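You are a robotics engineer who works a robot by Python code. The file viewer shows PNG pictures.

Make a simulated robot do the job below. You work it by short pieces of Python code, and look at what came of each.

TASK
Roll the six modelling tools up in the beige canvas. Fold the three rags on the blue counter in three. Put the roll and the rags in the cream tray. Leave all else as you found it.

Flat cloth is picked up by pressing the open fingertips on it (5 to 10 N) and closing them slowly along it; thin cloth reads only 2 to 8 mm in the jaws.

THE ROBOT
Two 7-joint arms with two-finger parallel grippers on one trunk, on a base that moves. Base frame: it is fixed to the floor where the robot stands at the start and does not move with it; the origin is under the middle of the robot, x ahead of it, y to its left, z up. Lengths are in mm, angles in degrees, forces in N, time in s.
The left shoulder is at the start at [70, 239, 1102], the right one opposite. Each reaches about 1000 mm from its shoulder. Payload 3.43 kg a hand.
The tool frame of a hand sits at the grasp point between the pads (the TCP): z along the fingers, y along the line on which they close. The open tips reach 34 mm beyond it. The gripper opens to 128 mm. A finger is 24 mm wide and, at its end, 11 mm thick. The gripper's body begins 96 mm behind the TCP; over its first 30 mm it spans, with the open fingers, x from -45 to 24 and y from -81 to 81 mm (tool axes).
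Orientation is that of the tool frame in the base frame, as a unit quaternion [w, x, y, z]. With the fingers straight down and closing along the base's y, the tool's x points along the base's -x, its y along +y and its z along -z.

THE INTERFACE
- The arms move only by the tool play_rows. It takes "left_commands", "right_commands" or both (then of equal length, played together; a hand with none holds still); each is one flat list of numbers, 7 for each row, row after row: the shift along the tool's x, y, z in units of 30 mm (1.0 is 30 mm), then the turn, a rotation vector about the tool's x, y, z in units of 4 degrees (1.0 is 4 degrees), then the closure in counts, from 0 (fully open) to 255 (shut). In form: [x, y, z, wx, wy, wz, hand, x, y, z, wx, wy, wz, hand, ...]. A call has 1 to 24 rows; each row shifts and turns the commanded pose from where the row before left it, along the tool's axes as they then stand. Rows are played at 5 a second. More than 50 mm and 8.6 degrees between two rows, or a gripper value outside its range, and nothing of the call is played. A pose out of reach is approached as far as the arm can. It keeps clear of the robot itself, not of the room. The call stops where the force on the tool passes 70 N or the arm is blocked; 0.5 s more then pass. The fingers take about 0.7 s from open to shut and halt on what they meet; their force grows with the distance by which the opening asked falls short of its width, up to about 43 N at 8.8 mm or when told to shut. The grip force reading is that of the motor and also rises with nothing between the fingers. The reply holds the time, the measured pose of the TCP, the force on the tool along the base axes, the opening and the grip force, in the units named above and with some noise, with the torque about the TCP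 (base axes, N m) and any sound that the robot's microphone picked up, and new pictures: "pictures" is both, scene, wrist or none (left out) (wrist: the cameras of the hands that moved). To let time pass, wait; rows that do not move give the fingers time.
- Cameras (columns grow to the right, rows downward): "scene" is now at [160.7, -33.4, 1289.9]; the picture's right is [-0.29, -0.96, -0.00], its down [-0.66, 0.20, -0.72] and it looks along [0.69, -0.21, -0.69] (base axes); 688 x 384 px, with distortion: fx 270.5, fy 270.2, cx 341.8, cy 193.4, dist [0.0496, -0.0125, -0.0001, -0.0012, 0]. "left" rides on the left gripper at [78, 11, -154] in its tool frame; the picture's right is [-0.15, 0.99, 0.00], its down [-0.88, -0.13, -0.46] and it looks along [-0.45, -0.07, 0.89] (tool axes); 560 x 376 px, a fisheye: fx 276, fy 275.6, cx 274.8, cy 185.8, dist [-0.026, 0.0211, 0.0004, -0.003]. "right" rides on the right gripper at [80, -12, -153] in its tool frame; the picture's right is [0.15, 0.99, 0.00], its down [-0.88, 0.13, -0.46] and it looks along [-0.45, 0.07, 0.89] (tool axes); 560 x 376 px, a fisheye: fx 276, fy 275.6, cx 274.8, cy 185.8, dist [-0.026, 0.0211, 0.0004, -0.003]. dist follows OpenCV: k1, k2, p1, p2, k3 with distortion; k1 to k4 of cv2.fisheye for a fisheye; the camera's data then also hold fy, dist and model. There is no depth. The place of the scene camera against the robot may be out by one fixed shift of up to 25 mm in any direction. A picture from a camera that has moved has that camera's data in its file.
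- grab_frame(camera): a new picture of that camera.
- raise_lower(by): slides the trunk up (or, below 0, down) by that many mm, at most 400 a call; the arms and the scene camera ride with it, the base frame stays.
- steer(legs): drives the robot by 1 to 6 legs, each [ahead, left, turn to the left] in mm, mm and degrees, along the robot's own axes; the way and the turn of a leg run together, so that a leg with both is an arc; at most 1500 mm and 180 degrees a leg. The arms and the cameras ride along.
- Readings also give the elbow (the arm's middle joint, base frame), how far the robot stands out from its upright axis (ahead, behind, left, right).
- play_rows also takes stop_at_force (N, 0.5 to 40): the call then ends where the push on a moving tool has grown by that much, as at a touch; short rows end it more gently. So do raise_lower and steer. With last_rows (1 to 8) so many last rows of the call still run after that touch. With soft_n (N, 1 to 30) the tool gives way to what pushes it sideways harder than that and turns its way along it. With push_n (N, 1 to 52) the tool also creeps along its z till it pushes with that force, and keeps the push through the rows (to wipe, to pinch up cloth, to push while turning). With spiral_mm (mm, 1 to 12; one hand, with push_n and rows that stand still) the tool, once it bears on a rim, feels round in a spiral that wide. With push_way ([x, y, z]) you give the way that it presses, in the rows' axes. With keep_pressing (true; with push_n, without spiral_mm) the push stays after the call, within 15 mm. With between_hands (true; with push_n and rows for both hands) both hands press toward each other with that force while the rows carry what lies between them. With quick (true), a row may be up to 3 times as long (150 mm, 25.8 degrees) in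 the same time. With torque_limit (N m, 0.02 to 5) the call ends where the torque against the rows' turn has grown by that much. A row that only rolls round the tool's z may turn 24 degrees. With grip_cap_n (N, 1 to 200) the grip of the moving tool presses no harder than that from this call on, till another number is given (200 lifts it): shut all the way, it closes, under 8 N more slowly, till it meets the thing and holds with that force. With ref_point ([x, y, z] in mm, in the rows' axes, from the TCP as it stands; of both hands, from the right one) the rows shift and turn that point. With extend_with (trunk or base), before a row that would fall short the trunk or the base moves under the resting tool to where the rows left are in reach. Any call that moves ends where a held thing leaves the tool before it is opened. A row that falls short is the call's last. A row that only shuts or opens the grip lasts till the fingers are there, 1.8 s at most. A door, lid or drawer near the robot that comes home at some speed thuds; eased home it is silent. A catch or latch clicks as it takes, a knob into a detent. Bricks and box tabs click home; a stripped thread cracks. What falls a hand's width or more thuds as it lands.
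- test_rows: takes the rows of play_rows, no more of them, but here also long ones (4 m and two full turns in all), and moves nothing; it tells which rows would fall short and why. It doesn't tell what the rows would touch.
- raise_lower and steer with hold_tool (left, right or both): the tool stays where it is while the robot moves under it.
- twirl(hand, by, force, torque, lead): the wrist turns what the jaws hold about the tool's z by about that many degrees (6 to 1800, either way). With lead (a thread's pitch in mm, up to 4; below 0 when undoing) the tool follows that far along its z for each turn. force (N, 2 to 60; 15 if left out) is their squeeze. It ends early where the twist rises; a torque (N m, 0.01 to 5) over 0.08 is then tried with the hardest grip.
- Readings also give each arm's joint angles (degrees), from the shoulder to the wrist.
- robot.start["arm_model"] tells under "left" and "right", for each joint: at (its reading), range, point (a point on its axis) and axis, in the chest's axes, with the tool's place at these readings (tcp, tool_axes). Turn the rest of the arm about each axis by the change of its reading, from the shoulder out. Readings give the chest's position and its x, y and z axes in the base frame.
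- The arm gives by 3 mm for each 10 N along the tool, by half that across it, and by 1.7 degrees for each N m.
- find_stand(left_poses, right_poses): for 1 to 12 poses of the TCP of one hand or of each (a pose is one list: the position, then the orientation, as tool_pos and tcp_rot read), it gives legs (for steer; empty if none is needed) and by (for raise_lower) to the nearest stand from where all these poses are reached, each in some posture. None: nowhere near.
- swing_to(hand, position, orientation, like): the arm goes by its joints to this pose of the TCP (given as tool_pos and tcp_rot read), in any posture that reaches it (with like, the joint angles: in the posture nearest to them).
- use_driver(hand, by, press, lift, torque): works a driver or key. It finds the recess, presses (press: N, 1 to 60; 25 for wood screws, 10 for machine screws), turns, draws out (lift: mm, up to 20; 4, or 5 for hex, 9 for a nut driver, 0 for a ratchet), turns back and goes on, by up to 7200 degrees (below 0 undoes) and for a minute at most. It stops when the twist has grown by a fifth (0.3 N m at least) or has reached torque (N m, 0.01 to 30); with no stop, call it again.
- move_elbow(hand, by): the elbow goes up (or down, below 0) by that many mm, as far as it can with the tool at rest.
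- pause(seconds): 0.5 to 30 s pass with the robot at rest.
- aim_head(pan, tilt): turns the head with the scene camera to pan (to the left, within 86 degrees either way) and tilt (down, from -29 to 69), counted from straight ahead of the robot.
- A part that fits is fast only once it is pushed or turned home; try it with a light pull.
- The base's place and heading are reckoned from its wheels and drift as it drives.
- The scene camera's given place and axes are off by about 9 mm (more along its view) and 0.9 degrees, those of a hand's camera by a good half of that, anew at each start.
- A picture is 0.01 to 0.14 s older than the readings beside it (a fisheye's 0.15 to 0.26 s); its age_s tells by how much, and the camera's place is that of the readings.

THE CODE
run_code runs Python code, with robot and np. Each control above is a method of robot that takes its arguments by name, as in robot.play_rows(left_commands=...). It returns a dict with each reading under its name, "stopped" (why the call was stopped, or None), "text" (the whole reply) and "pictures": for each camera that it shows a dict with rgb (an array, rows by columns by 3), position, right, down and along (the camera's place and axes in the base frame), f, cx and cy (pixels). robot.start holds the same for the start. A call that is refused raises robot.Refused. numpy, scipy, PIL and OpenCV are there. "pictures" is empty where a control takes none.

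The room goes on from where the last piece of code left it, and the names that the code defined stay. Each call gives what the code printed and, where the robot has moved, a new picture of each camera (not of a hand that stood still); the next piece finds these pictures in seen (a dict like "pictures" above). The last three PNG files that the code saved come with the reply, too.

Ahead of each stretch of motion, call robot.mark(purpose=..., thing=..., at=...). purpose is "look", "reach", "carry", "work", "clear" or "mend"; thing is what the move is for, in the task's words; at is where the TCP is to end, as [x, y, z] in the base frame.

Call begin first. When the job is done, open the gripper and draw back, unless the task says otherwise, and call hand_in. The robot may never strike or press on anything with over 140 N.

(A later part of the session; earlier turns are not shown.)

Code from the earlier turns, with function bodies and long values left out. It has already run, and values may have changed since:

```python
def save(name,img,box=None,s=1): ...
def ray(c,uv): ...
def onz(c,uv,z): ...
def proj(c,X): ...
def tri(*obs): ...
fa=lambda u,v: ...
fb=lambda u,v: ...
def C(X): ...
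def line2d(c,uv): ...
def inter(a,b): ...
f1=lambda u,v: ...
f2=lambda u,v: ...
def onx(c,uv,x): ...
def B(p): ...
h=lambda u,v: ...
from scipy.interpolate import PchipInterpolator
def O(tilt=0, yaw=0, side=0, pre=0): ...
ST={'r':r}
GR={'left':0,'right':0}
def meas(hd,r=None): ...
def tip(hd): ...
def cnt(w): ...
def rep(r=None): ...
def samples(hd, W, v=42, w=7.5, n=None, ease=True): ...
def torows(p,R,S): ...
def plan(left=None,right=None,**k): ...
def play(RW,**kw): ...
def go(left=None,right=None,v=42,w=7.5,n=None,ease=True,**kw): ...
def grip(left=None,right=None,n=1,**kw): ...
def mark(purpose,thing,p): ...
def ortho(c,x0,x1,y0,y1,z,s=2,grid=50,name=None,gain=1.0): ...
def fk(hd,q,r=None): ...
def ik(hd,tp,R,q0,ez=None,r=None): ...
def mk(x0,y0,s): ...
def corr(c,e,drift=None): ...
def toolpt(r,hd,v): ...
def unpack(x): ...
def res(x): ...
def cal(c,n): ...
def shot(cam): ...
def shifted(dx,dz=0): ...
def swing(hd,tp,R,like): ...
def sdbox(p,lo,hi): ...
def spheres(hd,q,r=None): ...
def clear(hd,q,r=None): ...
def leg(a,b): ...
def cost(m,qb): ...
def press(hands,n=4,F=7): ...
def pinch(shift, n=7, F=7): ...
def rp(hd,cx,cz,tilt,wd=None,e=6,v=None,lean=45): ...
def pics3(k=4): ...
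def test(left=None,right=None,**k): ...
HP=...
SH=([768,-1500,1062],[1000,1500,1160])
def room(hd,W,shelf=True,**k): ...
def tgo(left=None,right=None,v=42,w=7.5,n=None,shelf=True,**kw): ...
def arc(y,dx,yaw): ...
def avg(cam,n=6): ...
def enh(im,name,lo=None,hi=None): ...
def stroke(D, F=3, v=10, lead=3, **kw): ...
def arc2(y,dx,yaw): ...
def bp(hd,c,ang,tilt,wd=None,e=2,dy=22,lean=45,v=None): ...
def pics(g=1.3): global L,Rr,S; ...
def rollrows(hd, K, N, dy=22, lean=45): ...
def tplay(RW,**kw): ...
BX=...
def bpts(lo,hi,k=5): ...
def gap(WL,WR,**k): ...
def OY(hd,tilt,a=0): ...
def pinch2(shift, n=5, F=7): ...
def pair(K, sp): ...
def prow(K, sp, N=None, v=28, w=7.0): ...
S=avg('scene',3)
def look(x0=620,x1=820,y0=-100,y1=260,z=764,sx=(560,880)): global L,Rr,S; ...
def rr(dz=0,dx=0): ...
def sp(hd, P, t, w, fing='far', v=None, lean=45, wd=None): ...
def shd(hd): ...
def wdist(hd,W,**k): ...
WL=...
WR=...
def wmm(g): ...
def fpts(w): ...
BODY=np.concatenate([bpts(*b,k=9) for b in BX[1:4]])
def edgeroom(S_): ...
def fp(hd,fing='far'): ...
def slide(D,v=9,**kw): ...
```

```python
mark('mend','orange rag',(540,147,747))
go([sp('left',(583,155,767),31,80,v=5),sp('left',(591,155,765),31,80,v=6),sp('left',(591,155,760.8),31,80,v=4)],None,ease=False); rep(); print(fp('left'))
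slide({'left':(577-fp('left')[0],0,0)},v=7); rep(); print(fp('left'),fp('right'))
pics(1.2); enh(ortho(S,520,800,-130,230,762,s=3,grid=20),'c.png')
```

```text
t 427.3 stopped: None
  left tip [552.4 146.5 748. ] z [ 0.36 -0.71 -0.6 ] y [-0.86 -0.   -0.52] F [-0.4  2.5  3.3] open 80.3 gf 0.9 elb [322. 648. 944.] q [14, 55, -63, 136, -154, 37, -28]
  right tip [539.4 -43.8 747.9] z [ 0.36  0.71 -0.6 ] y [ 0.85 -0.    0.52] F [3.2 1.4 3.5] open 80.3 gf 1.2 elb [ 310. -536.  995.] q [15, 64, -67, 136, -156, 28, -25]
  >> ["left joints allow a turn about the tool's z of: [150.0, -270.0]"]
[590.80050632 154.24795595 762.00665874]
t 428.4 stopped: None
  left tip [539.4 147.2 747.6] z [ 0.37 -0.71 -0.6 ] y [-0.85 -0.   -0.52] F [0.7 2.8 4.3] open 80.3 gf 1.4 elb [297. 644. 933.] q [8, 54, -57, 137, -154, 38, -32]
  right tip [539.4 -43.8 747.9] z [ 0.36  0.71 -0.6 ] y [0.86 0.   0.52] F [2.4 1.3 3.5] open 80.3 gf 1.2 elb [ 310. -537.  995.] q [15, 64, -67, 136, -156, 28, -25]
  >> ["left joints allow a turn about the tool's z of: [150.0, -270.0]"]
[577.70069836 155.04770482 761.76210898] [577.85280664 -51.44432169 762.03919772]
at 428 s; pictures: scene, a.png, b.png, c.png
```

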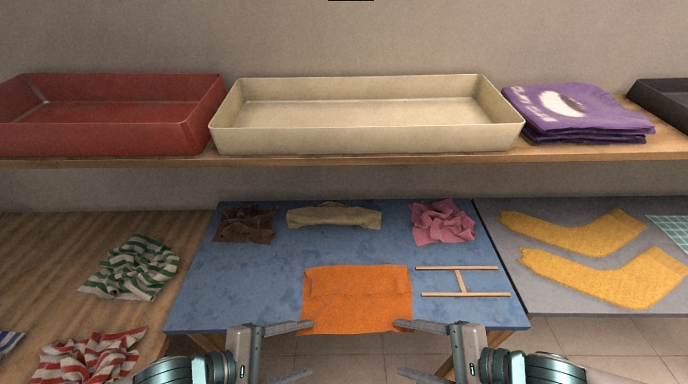

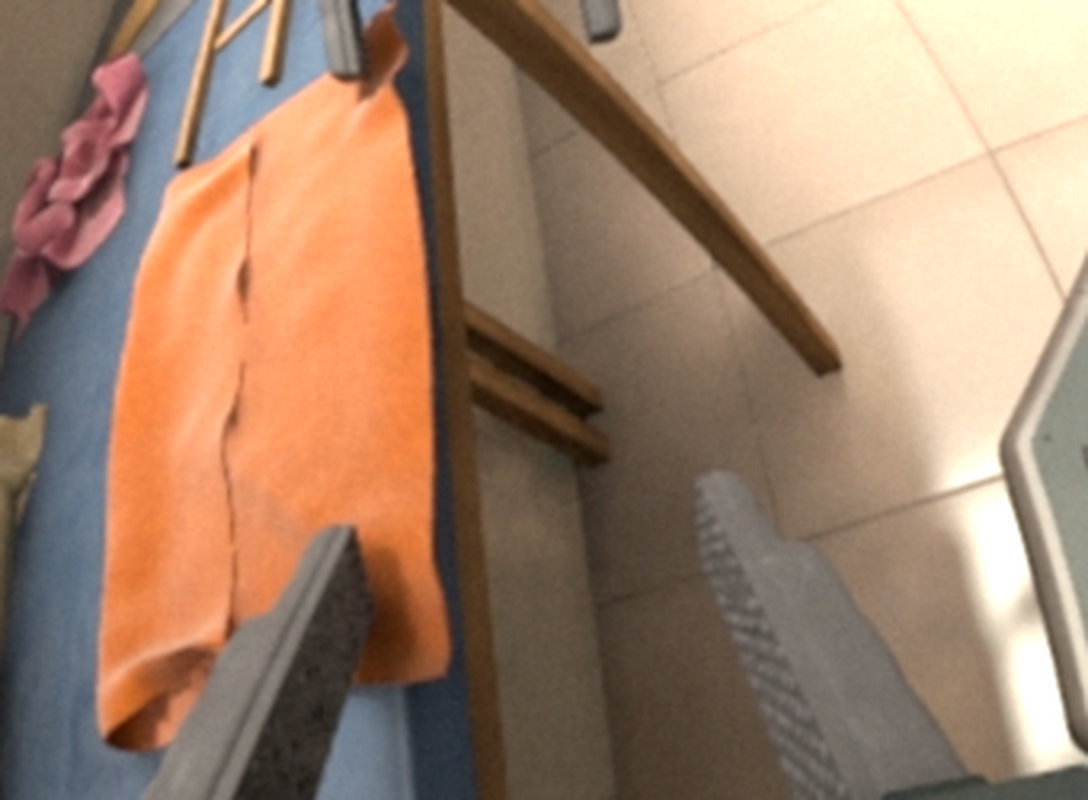

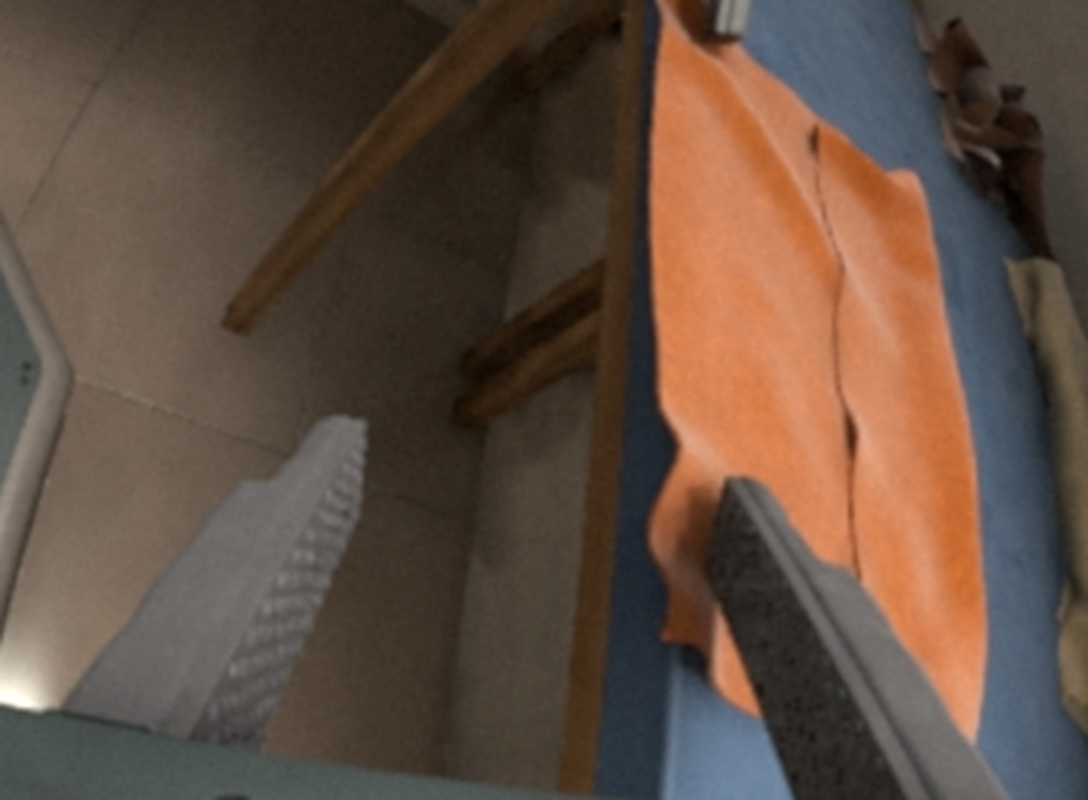

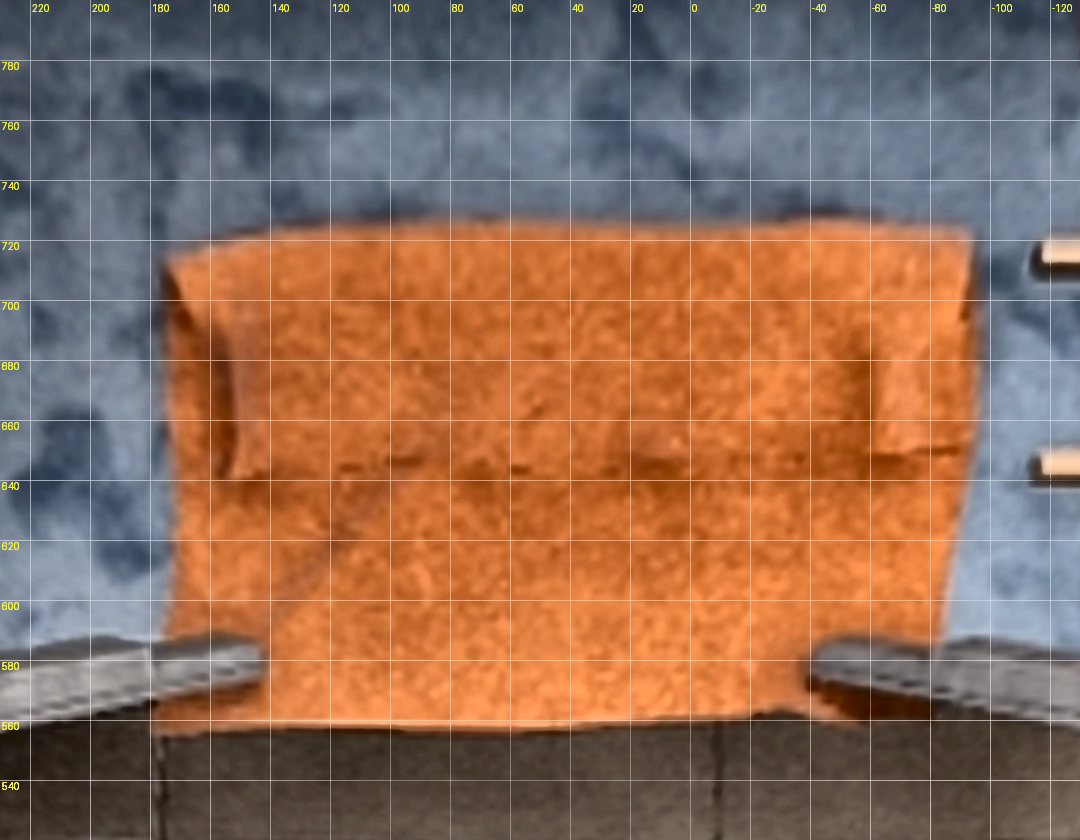

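```python
def keyrows(hd,keys):
    # keys: one (tip,R,opening) for each row
    out=[(np.array(p)-R.apply([0,0,34]),R,float(cnt(w))) for p,R,w in keys]
    print(hd,'edge room',edgeroom(out)); return torows(*meas(hd),out)
YS={'left':155,'right':-51.5}
seq=[(577,764.3,72),(577,764.5,60),(577,764.5,48),(577,764.5,36),(577,764.5,25),(577,764.5,16),(576.5,766,9),(576,768,0),(576,768,0)]
RW={hd:keyrows(hd,[sp(hd,(x,YS[hd],z),31,w) for x,z,w in seq]) for hd in YS}
mark('work','orange rag',(572,147,774))
tplay(RW,grip_cap_n=200); rep()
pics(1.2); enh(ortho(S,520,800,-130,230,762,s=3,grid=20),'c.png')
```

```text
left edge room (np.float64(3.3), 59)
right edge room (np.float64(3.3), 59)
t 430.7 stopped: None
  left tip [571.4 146.9 773.2] z [ 0.36 -0.71 -0.61] y [-0.86  0.01 -0.51] F [-0.4  2.8  0.1] open 2.0 gf 20.9 elb [330. 644. 941.] q [16, 54, -57, 137, -146, 42, -32]
  right tip [571.4 -43.8 773.4] z [ 0.36  0.7  -0.61] y [0.86 0.   0.51] F [0.8 1.4 0.1] open 0.0 gf 33.1 elb [ 330. -535.  999.] q [20, 63, -64, 136, -146, 32, -29]
  >> ["left joints allow a turn about the tool's z of: [160.0, -270.0]", "right joints allow a turn about the tool's z of: [270.0, -160.0]"]
at 431 s; pictures: scene, right, left, a.png, b.png, c.png
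```

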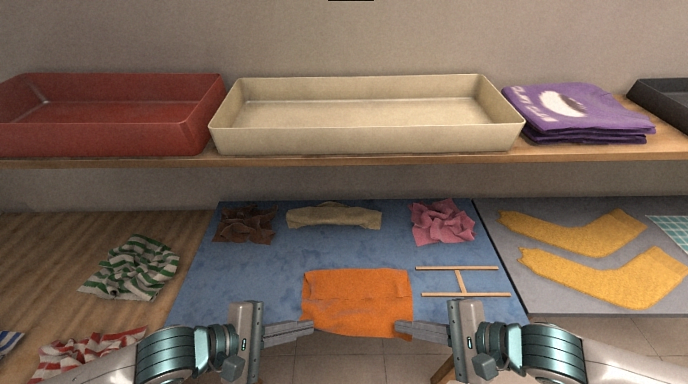

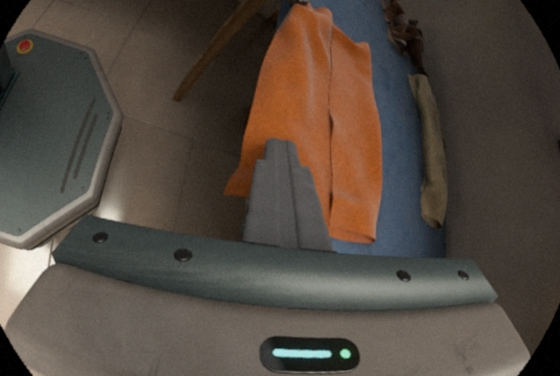

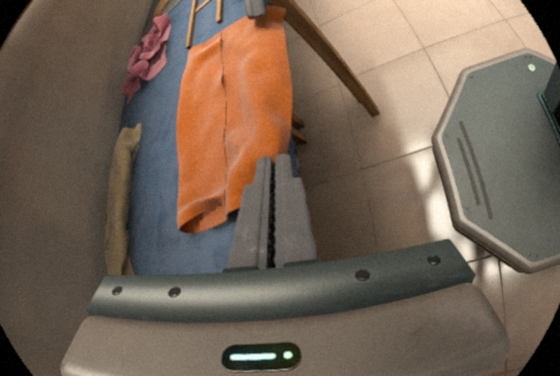

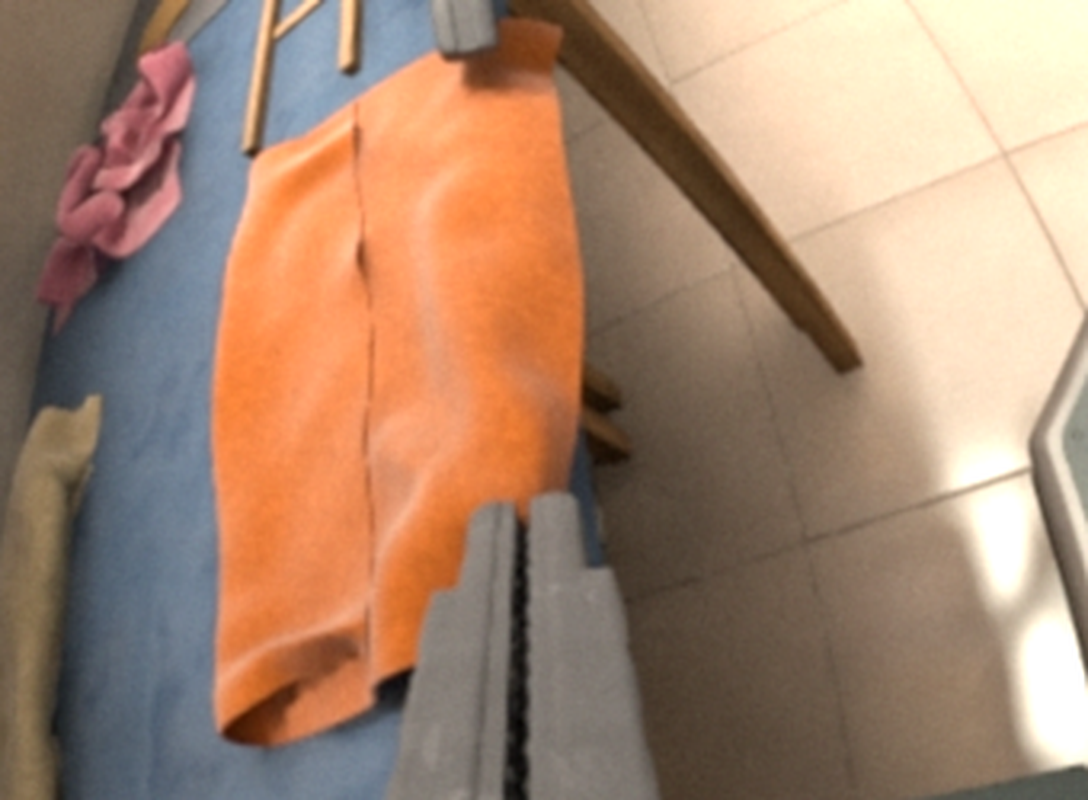

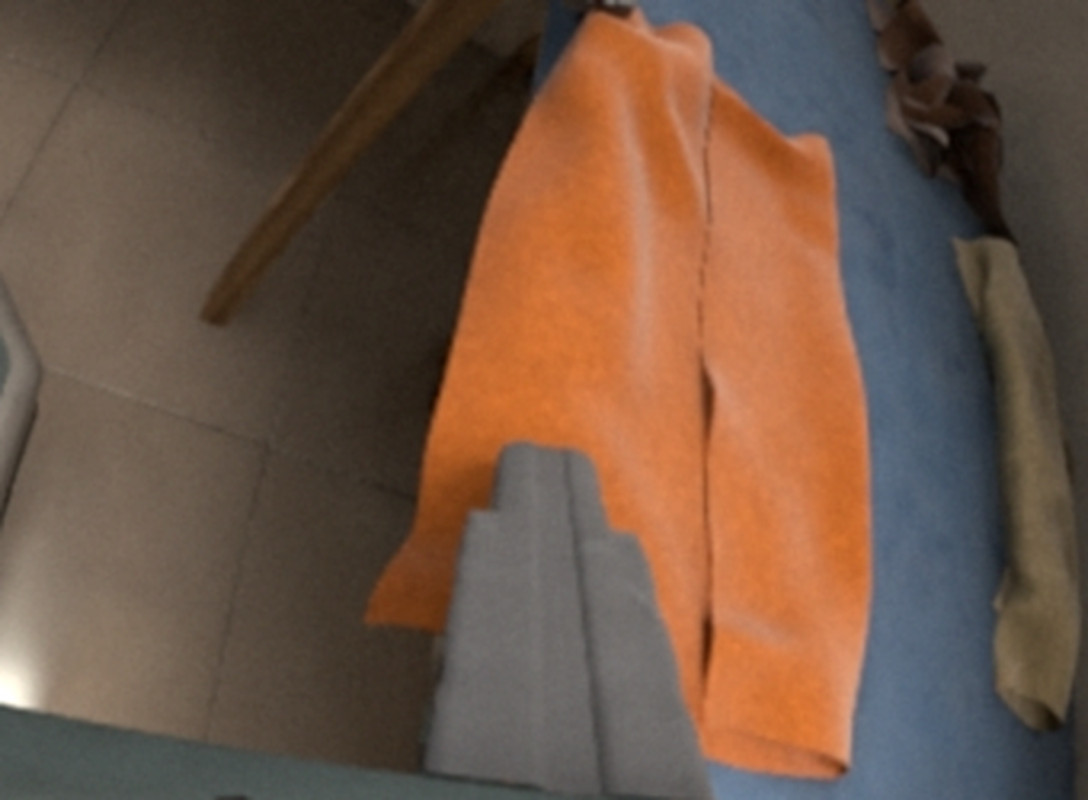

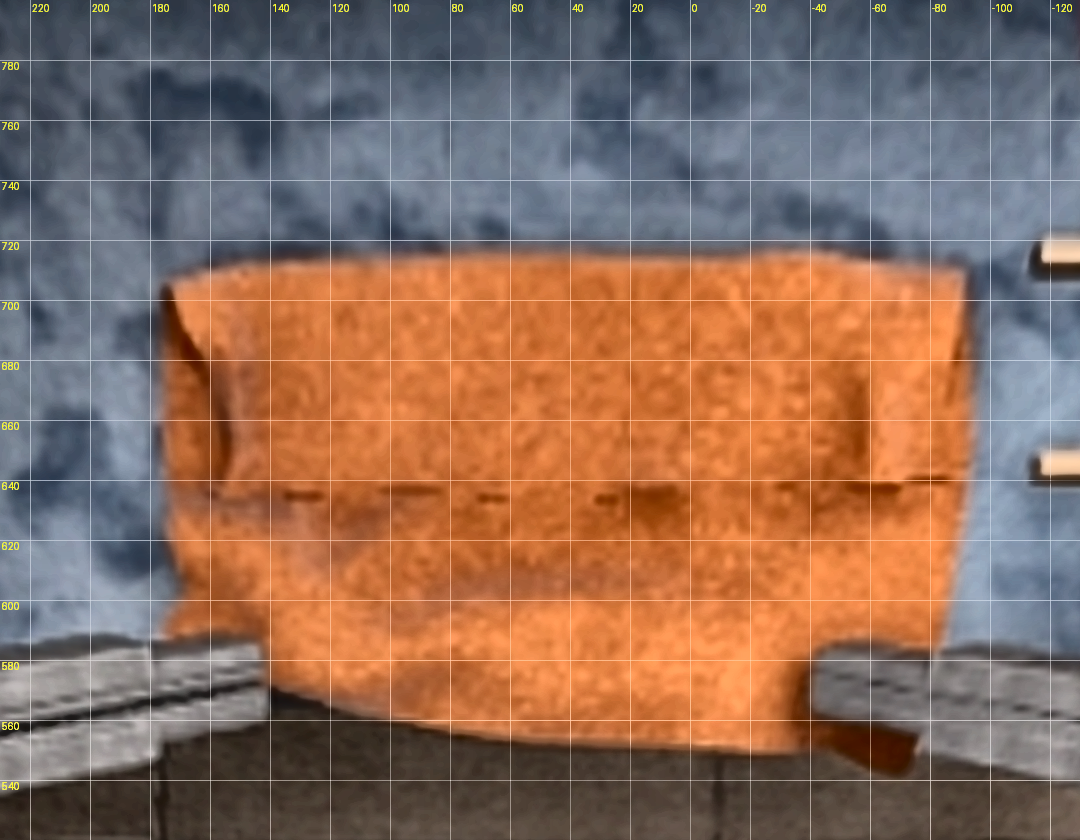

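```python
def lagrows(hd,keys):
    rw=keyrows(hd,keys+[keys[-1]]); rw[1:,6]=rw[:-1,6].copy(); rw[0,6]=GR[hd]; return rw
seq=[(562,770,18),(545,767,40),(533,756,60),(533,740,76),(548,731,78),(562,729,78),(565,737,64),(566,745,48),(567,753,33),(567.5,760,19),(568,766,9),(570,769,0),(570,769,0)]
RW={'right':lagrows('right',[sp('right',(x,-51.5,z),31,w,'near') for x,z,w in seq])}
mark('mend','orange rag',(566,-44,776))
tplay(RW,grip_cap_n=200); rep()
pics(1.2); enh(ortho(S,520,800,-130,230,762,s=3,grid=20),'c.png')
```

```text
right edge room (np.float64(7.5), 36)
t 438.9 stopped: None
  left tip [570.9 146.8 773.3] z [ 0.36 -0.71 -0.61] y [-0.86  0.01 -0.51] F [-0.1  2.5 -0.1] open 2.0 gf 21.6 elb [330. 644. 941.] q [15, 54, -57, 137, -146, 42, -32]
  right tip [566.2 -43.5 775.5] z [ 0.36  0.71 -0.61] y [ 0.86 -0.    0.51] F [0.9 1.3 1. ] open 2.7 gf 17.4 elb [ 324. -536.  998.] q [19, 63, -62, 137, -146, 32, -29]
  >> ["right joints allow a turn about the tool's z of: [270.0, -160.0]"]
at 439 s; pictures: scene, right, a.png, b.png, c.png
```

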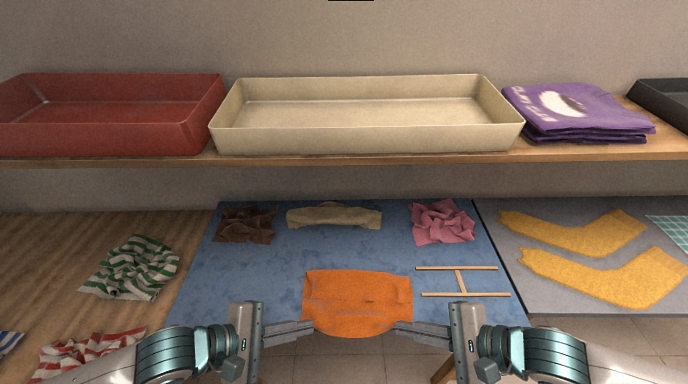

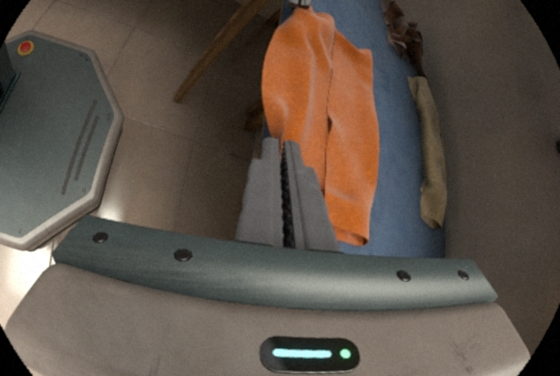

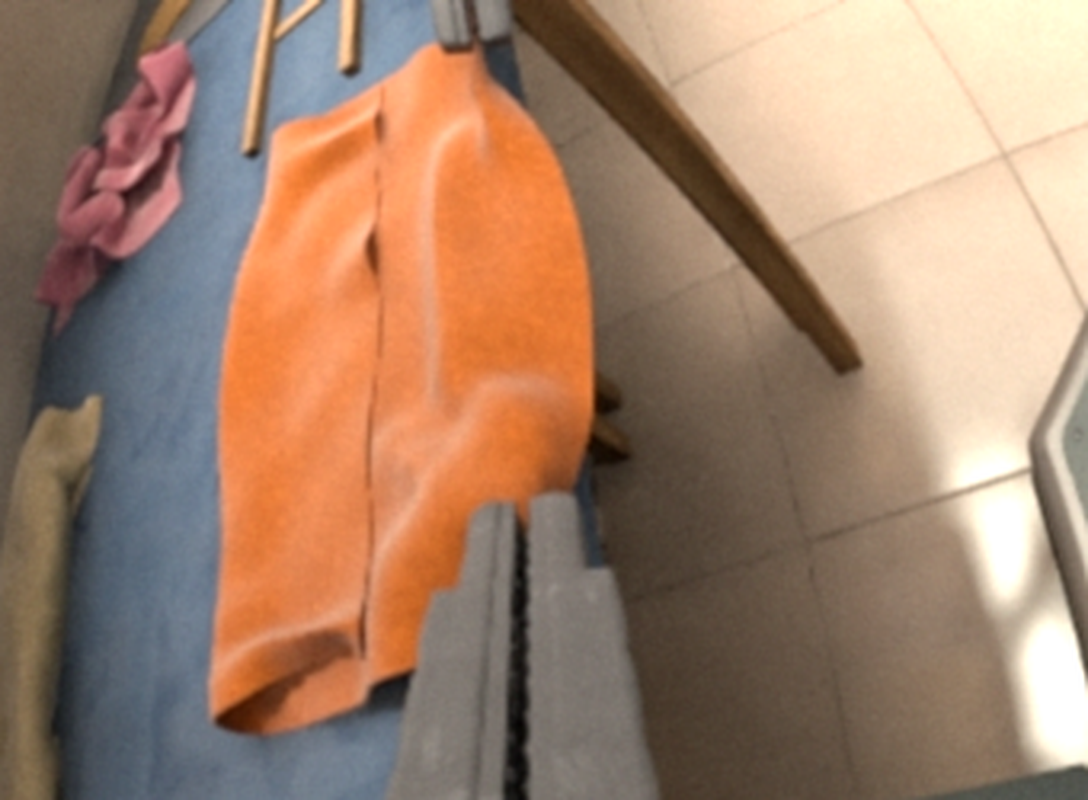

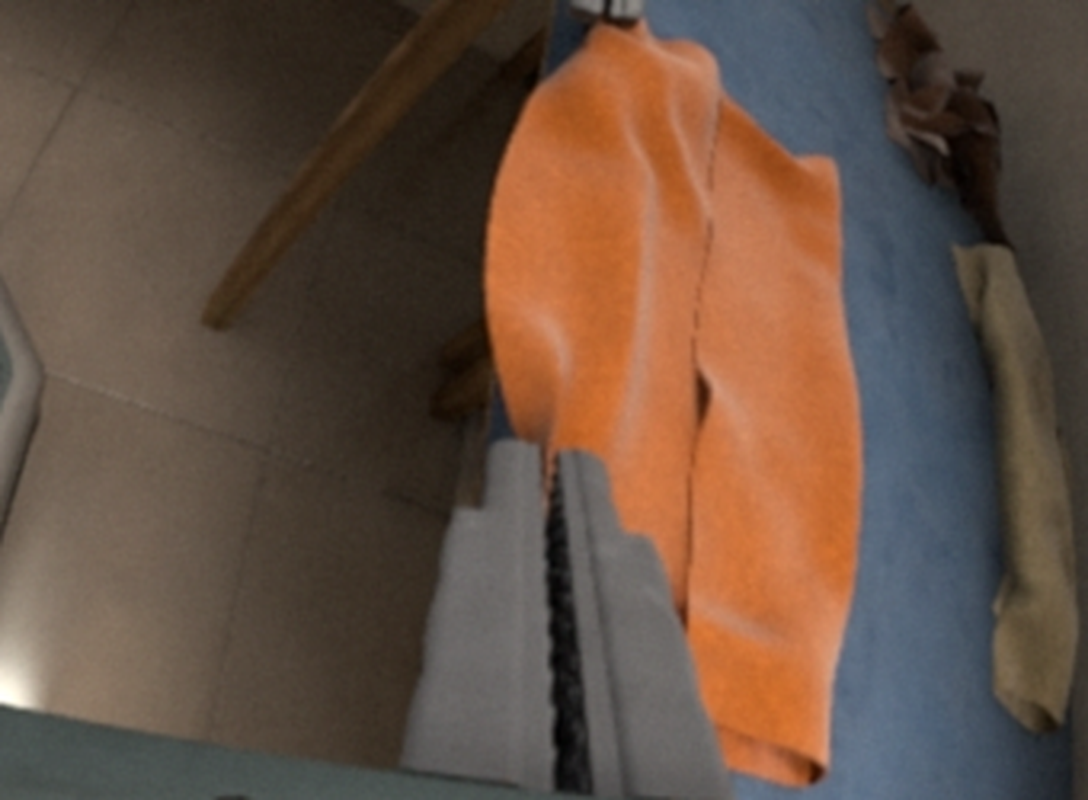

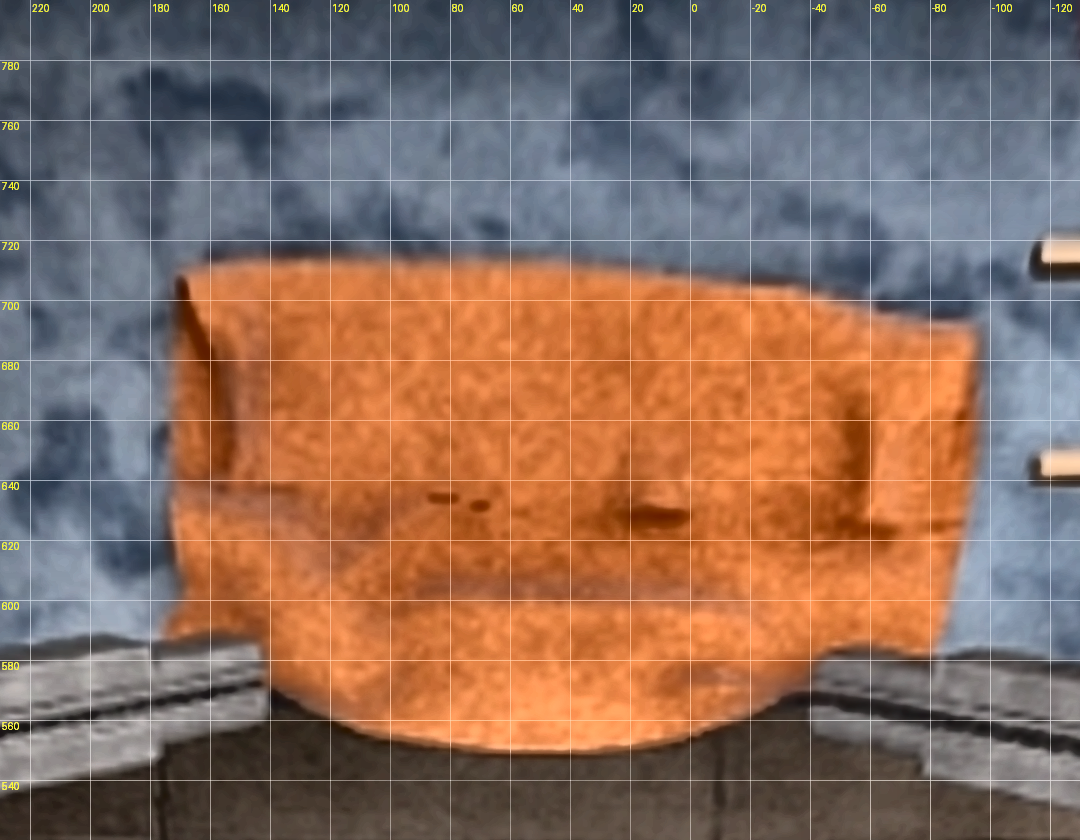

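```python
def sprows(K,N,lag=False):
    # K[hd]: keys (u,x,y,z,tilt,opening) of the middle of the jaws' lower corner
    RW={}
    for hd,k in K.items():
        k=np.array(k,float); f=PchipInterpolator(k[:,0],k[:,1:]); u=np.ones(N); u[0]=.55;u[-1]=.45; u=np.cumsum(u)/u.sum(); out=[]; m=1e9
        for x in u:
            a=f(min(x,1)); p,R,_=sp(hd,a[:3],a[3],0,lean=a[5] if len(a)>5 else 45); p=p-R.apply([0,0,34]); out.append((p,R,float(cnt(a[4]))))
            m=min(m,sdbox(p+R.apply([0,0,-236]),*SH)-72,sdbox(p+R.apply(HP),*SH).min())
        print(hd,'shelf',round(m),'edge',edgeroom(out)); assert m>-1
        RW[hd]=torows(*meas(hd),out)
    return RW
K={'left':[(0,575,154.6,767,31,0),(.2,590,154,797,25,0),(.48,630,152,818,9,0),(.75,668,151,804,-8,0),(1,689,150,775,-20,0)],
   'right':[(0,570,-51.3,769,31,0),(.2,582,-54,794,25,0),(.48,618,-58,812,9,0),(.75,652,-61,800,-8,0),(1,670,-62,775,-20,0)]}
RW=sprows(K,14)
mark('work','orange rag',(692,142,782))
tplay(RW); rep()
pics(1.2); enh(ortho(S,560,800,-130,230,766,s=3,grid=20),'c.png')
```

```text
left shelf 15 edge (np.float64(10.2), 50)
right shelf 26 edge (np.float64(10.2), 50)
t 442.3 stopped: None
  left tip [692.1 142.1 782.8] z [-0.24 -0.71 -0.67] y [-0.94 -0.    0.34] F [0.9 1.7 1. ] open 2.0 gf 20.3 elb [501. 559. 964.] q [45, 39, -58, 96, -80, 72, -41]
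  right tip [672.4 -54.1 783.1] z [-0.24  0.71 -0.67] y [ 0.94  0.   -0.34] F [0.2 1.3 0.8] open 2.7 gf 17.0 elb [ 483. -466. 1013.] q [50, 49, -68, 99, -70, 66, -48]
  >> ["left joints allow a turn about the tool's z of: [130.0, -220.0]", "right joints allow a turn about the tool's z of: [270.0, -120.0]"]
at 442 s; pictures: scene, right, left, a.png, b.png, c.png
```

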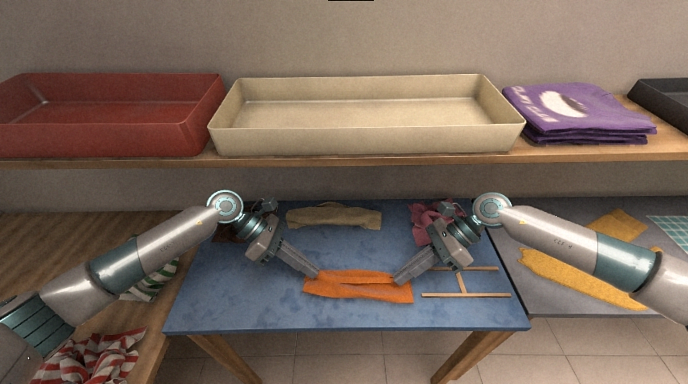

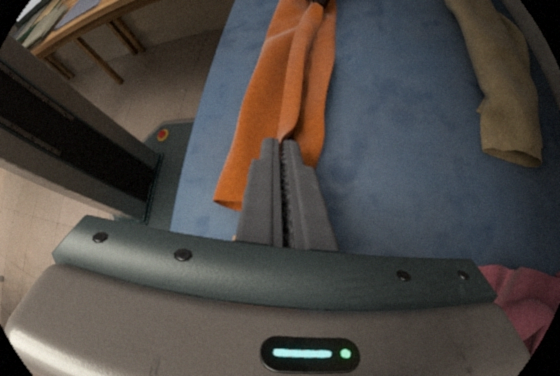

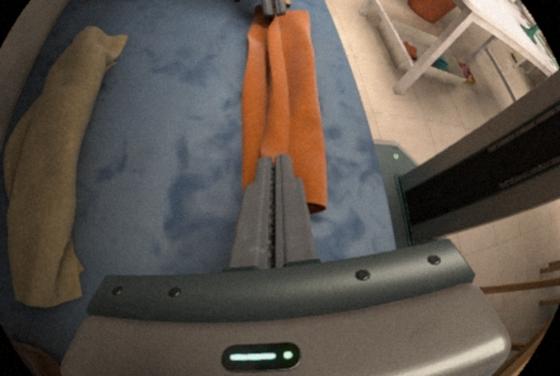

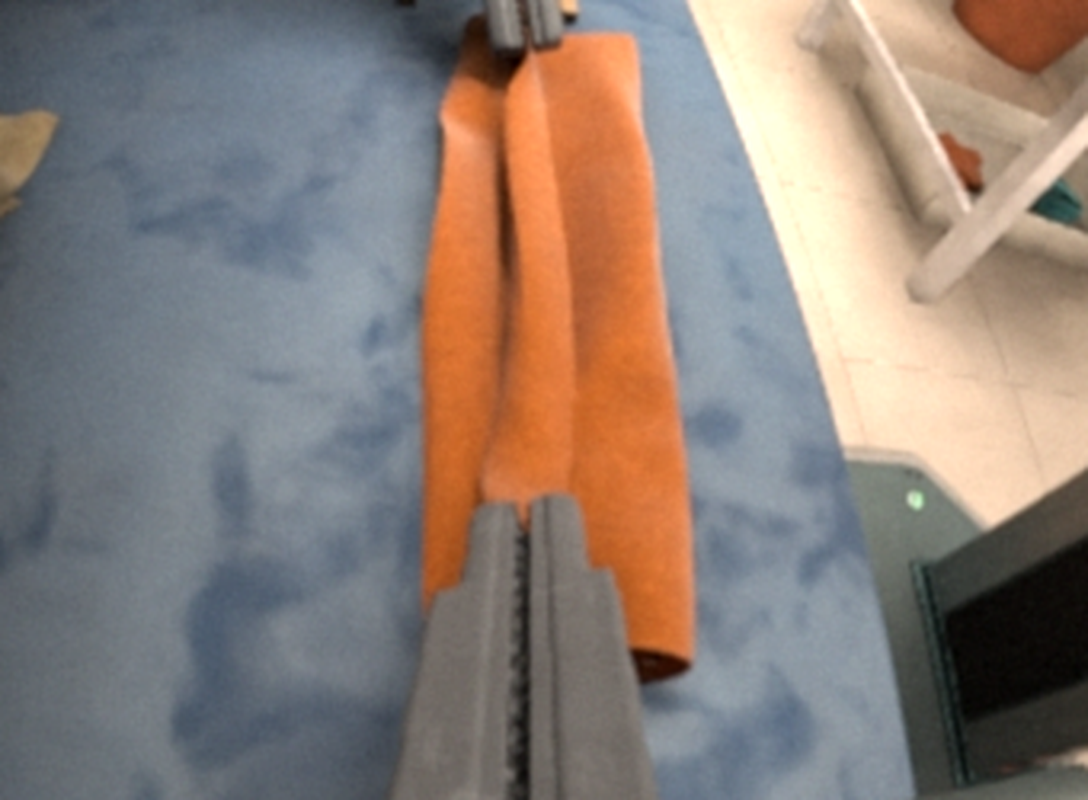

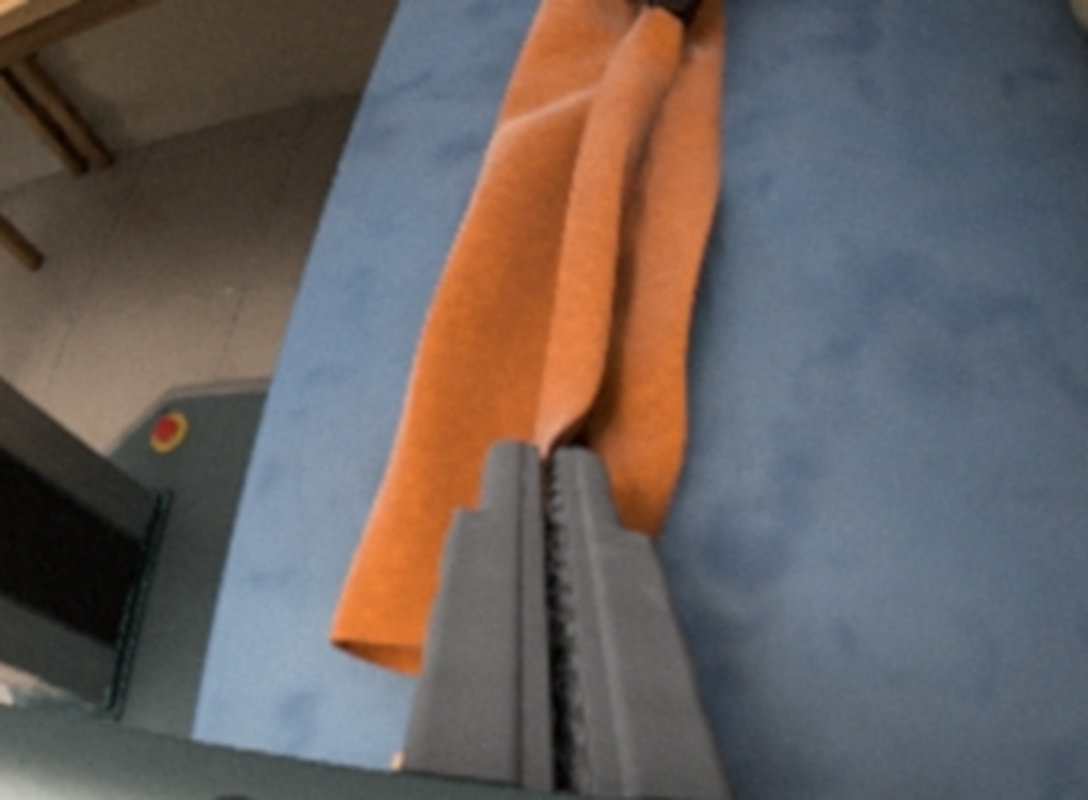

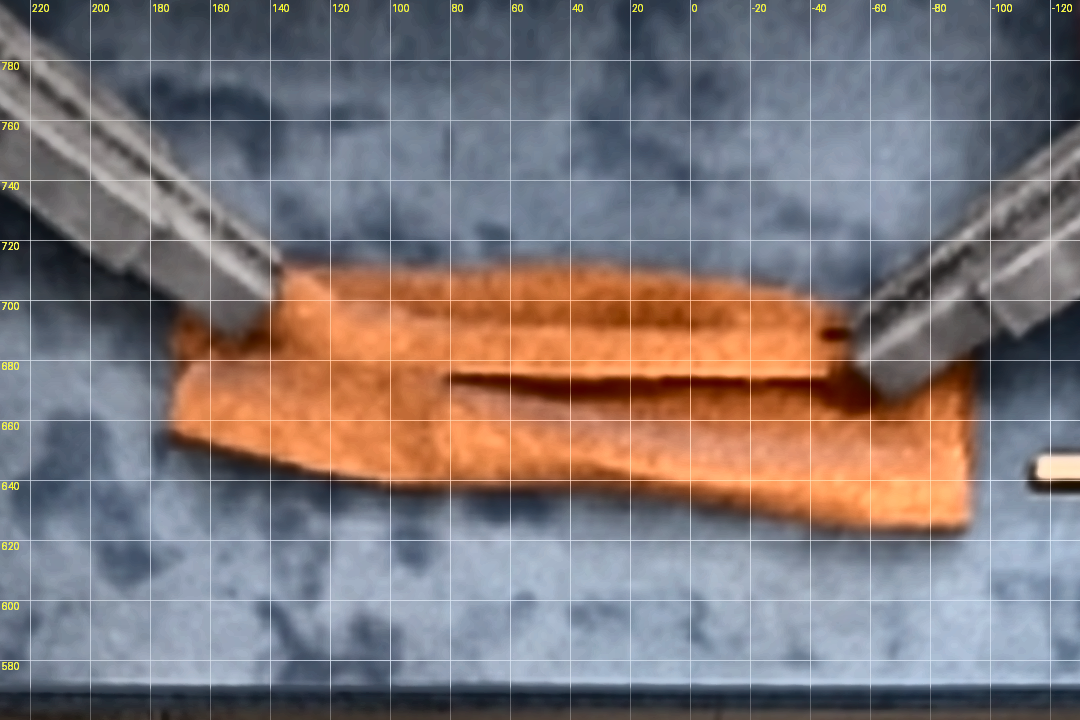

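```python
mark('clear','orange rag',(705,142,784))
go([sp('left',(687,150,774),-18,30,'near',v=6)],[sp('right',(668,-62,774),-18,30,'near',v=6)],ease=False) if False else None
K={'left':[(0,689,150,775,-20,2),(1,698,150,778,-14,30)],'right':[(0,670,-62,775,-20,2),(1,679,-62,778,-14,30)]}
RW=sprows(K,3); tplay(RW); grip(left=30,right=30); rep()
pics(1.2); enh(ortho(S,560,800,-130,230,766,s=3,grid=20),'c.png')
```

```text
left shelf 22 edge (np.float64(9.8), 54)
right shelf 28 edge (np.float64(9.8), 54)
t 443.8 stopped: None
  left tip [700.1 142.  785. ] z [-0.17 -0.71 -0.69] y [-0.97  0.    0.24] F [0.6 1.8 0. ] open 29.6 gf 0.0 elb [496. 564. 966.] q [45, 40, -58, 99, -83, 69, -43]
  right tip [680.8 -54.2 785.7] z [-0.17  0.71 -0.68] y [ 0.97 -0.   -0.25] F [0.3 1.4 0. ] open 29.6 gf 0.1 elb [ 477. -473. 1016.] q [50, 50, -68, 101, -74, 62, -49]
  >> ["left joints allow a turn about the tool's z of: [130.0, -220.0]", "right joints allow a turn about the tool's z of: [270.0, -120.0]"]
at 444 s; pictures: scene, right, left, a.png, b.png, c.png
```

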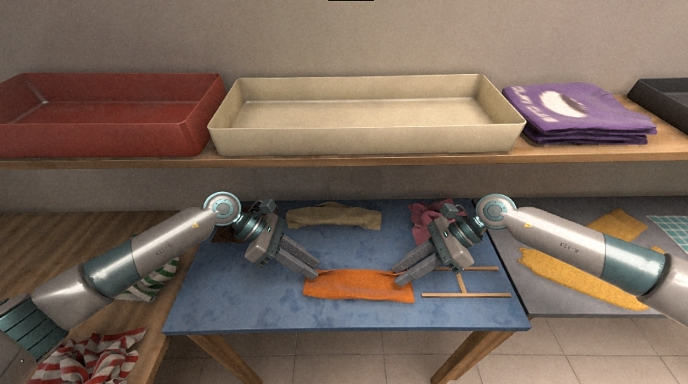

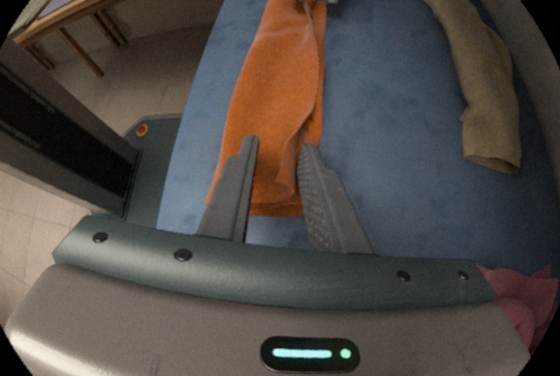

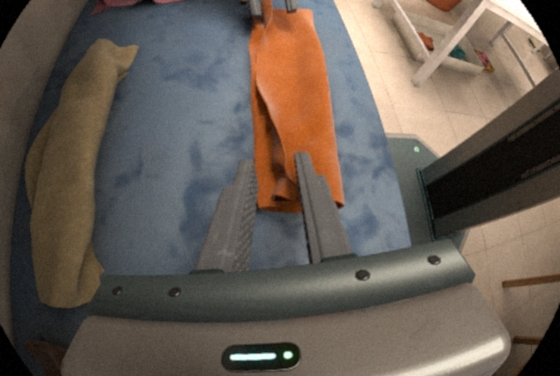

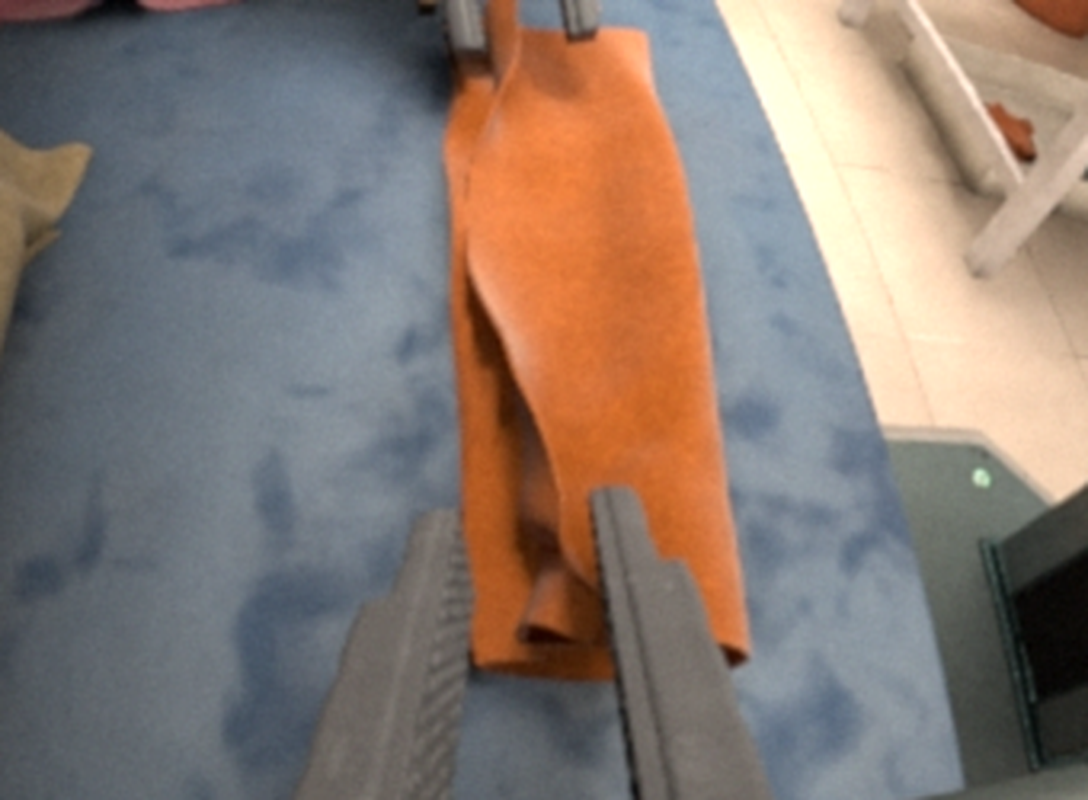

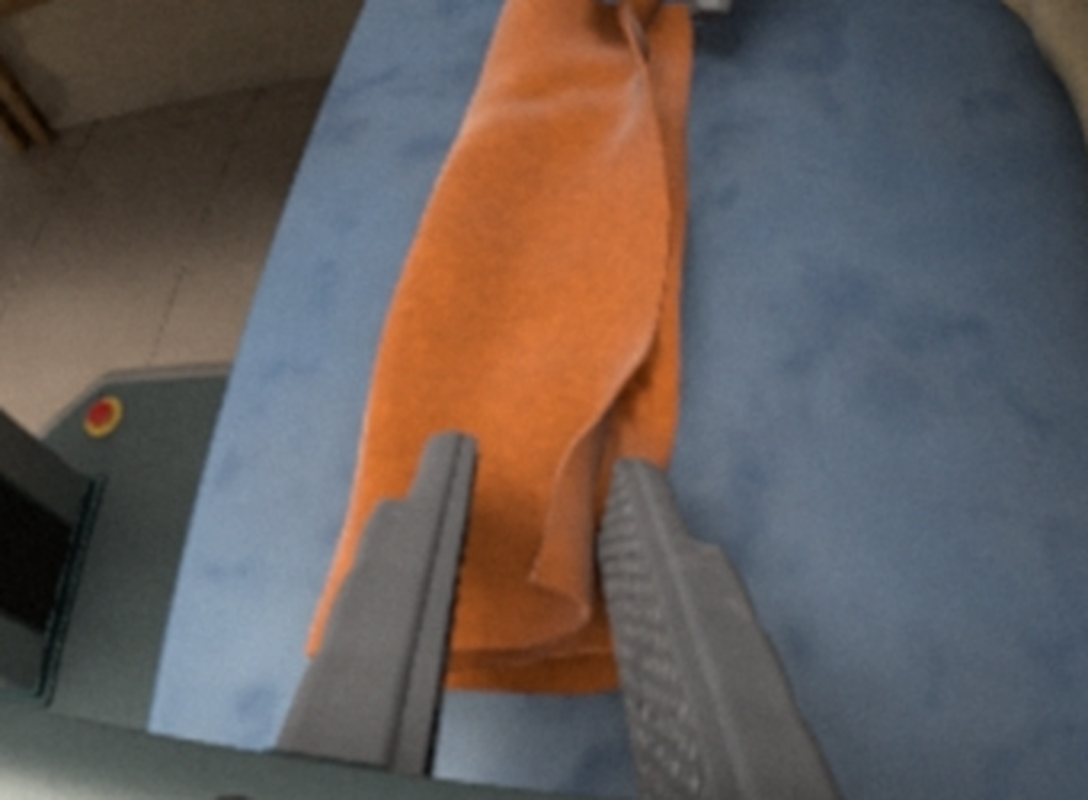

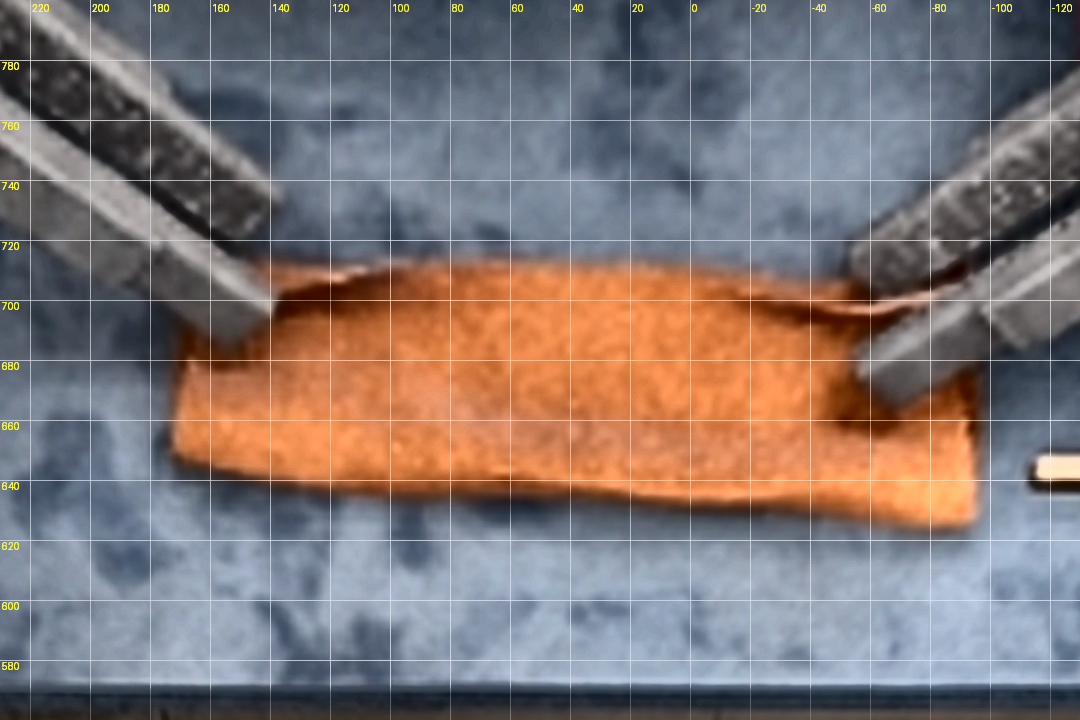

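```python
K={'left':[(0,698,150,778,-14,30),(.2,706,150,773.5,-5,30),(.65,742,150,773.5,0,30),(1,755,150,795,14,30)],
   'right':[(0,679,-62,778,-14,30),(.2,686,-62,774,-5,30),(.65,728,-62,774,0,30),(1,745,-62,795,14,30)]}
RW=sprows(K,9); mark('work','orange rag',(755,142,803)); tplay(RW); rep()
pics(1.2); enh(ortho(S,560,800,-130,230,766,s=3,grid=20),'c.png')
```

```text
left shelf 20 edge (np.float64(10.2), 67)
right shelf 25 edge (np.float64(10.5), 67)
t 446.1 stopped: None
  left tip [752.7 142.6 802.7] z [ 0.17 -0.71 -0.69] y [-0.97  0.   -0.24] F [-0.3  2.   0. ] open 29.6 gf 0.0 elb [478. 585. 969.] q [43, 43, -57, 108, -101, 54, -49]
  right tip [743.6 -54.1 803.3] z [ 0.17  0.71 -0.69] y [ 0.97 -0.    0.25] F [0.8 1.6 0.5] open 29.6 gf 0.1 elb [ 460. -487. 1018.] q [48, 52, -65, 108, -92, 47, -55]
  >> ["left joints allow a turn about the tool's z of: [120.0, -250.0]", "right joints allow a turn about the tool's z of: [220.0, -110.0]"]
at 446 s; pictures: scene, right, left, a.png, b.png, c.png
```

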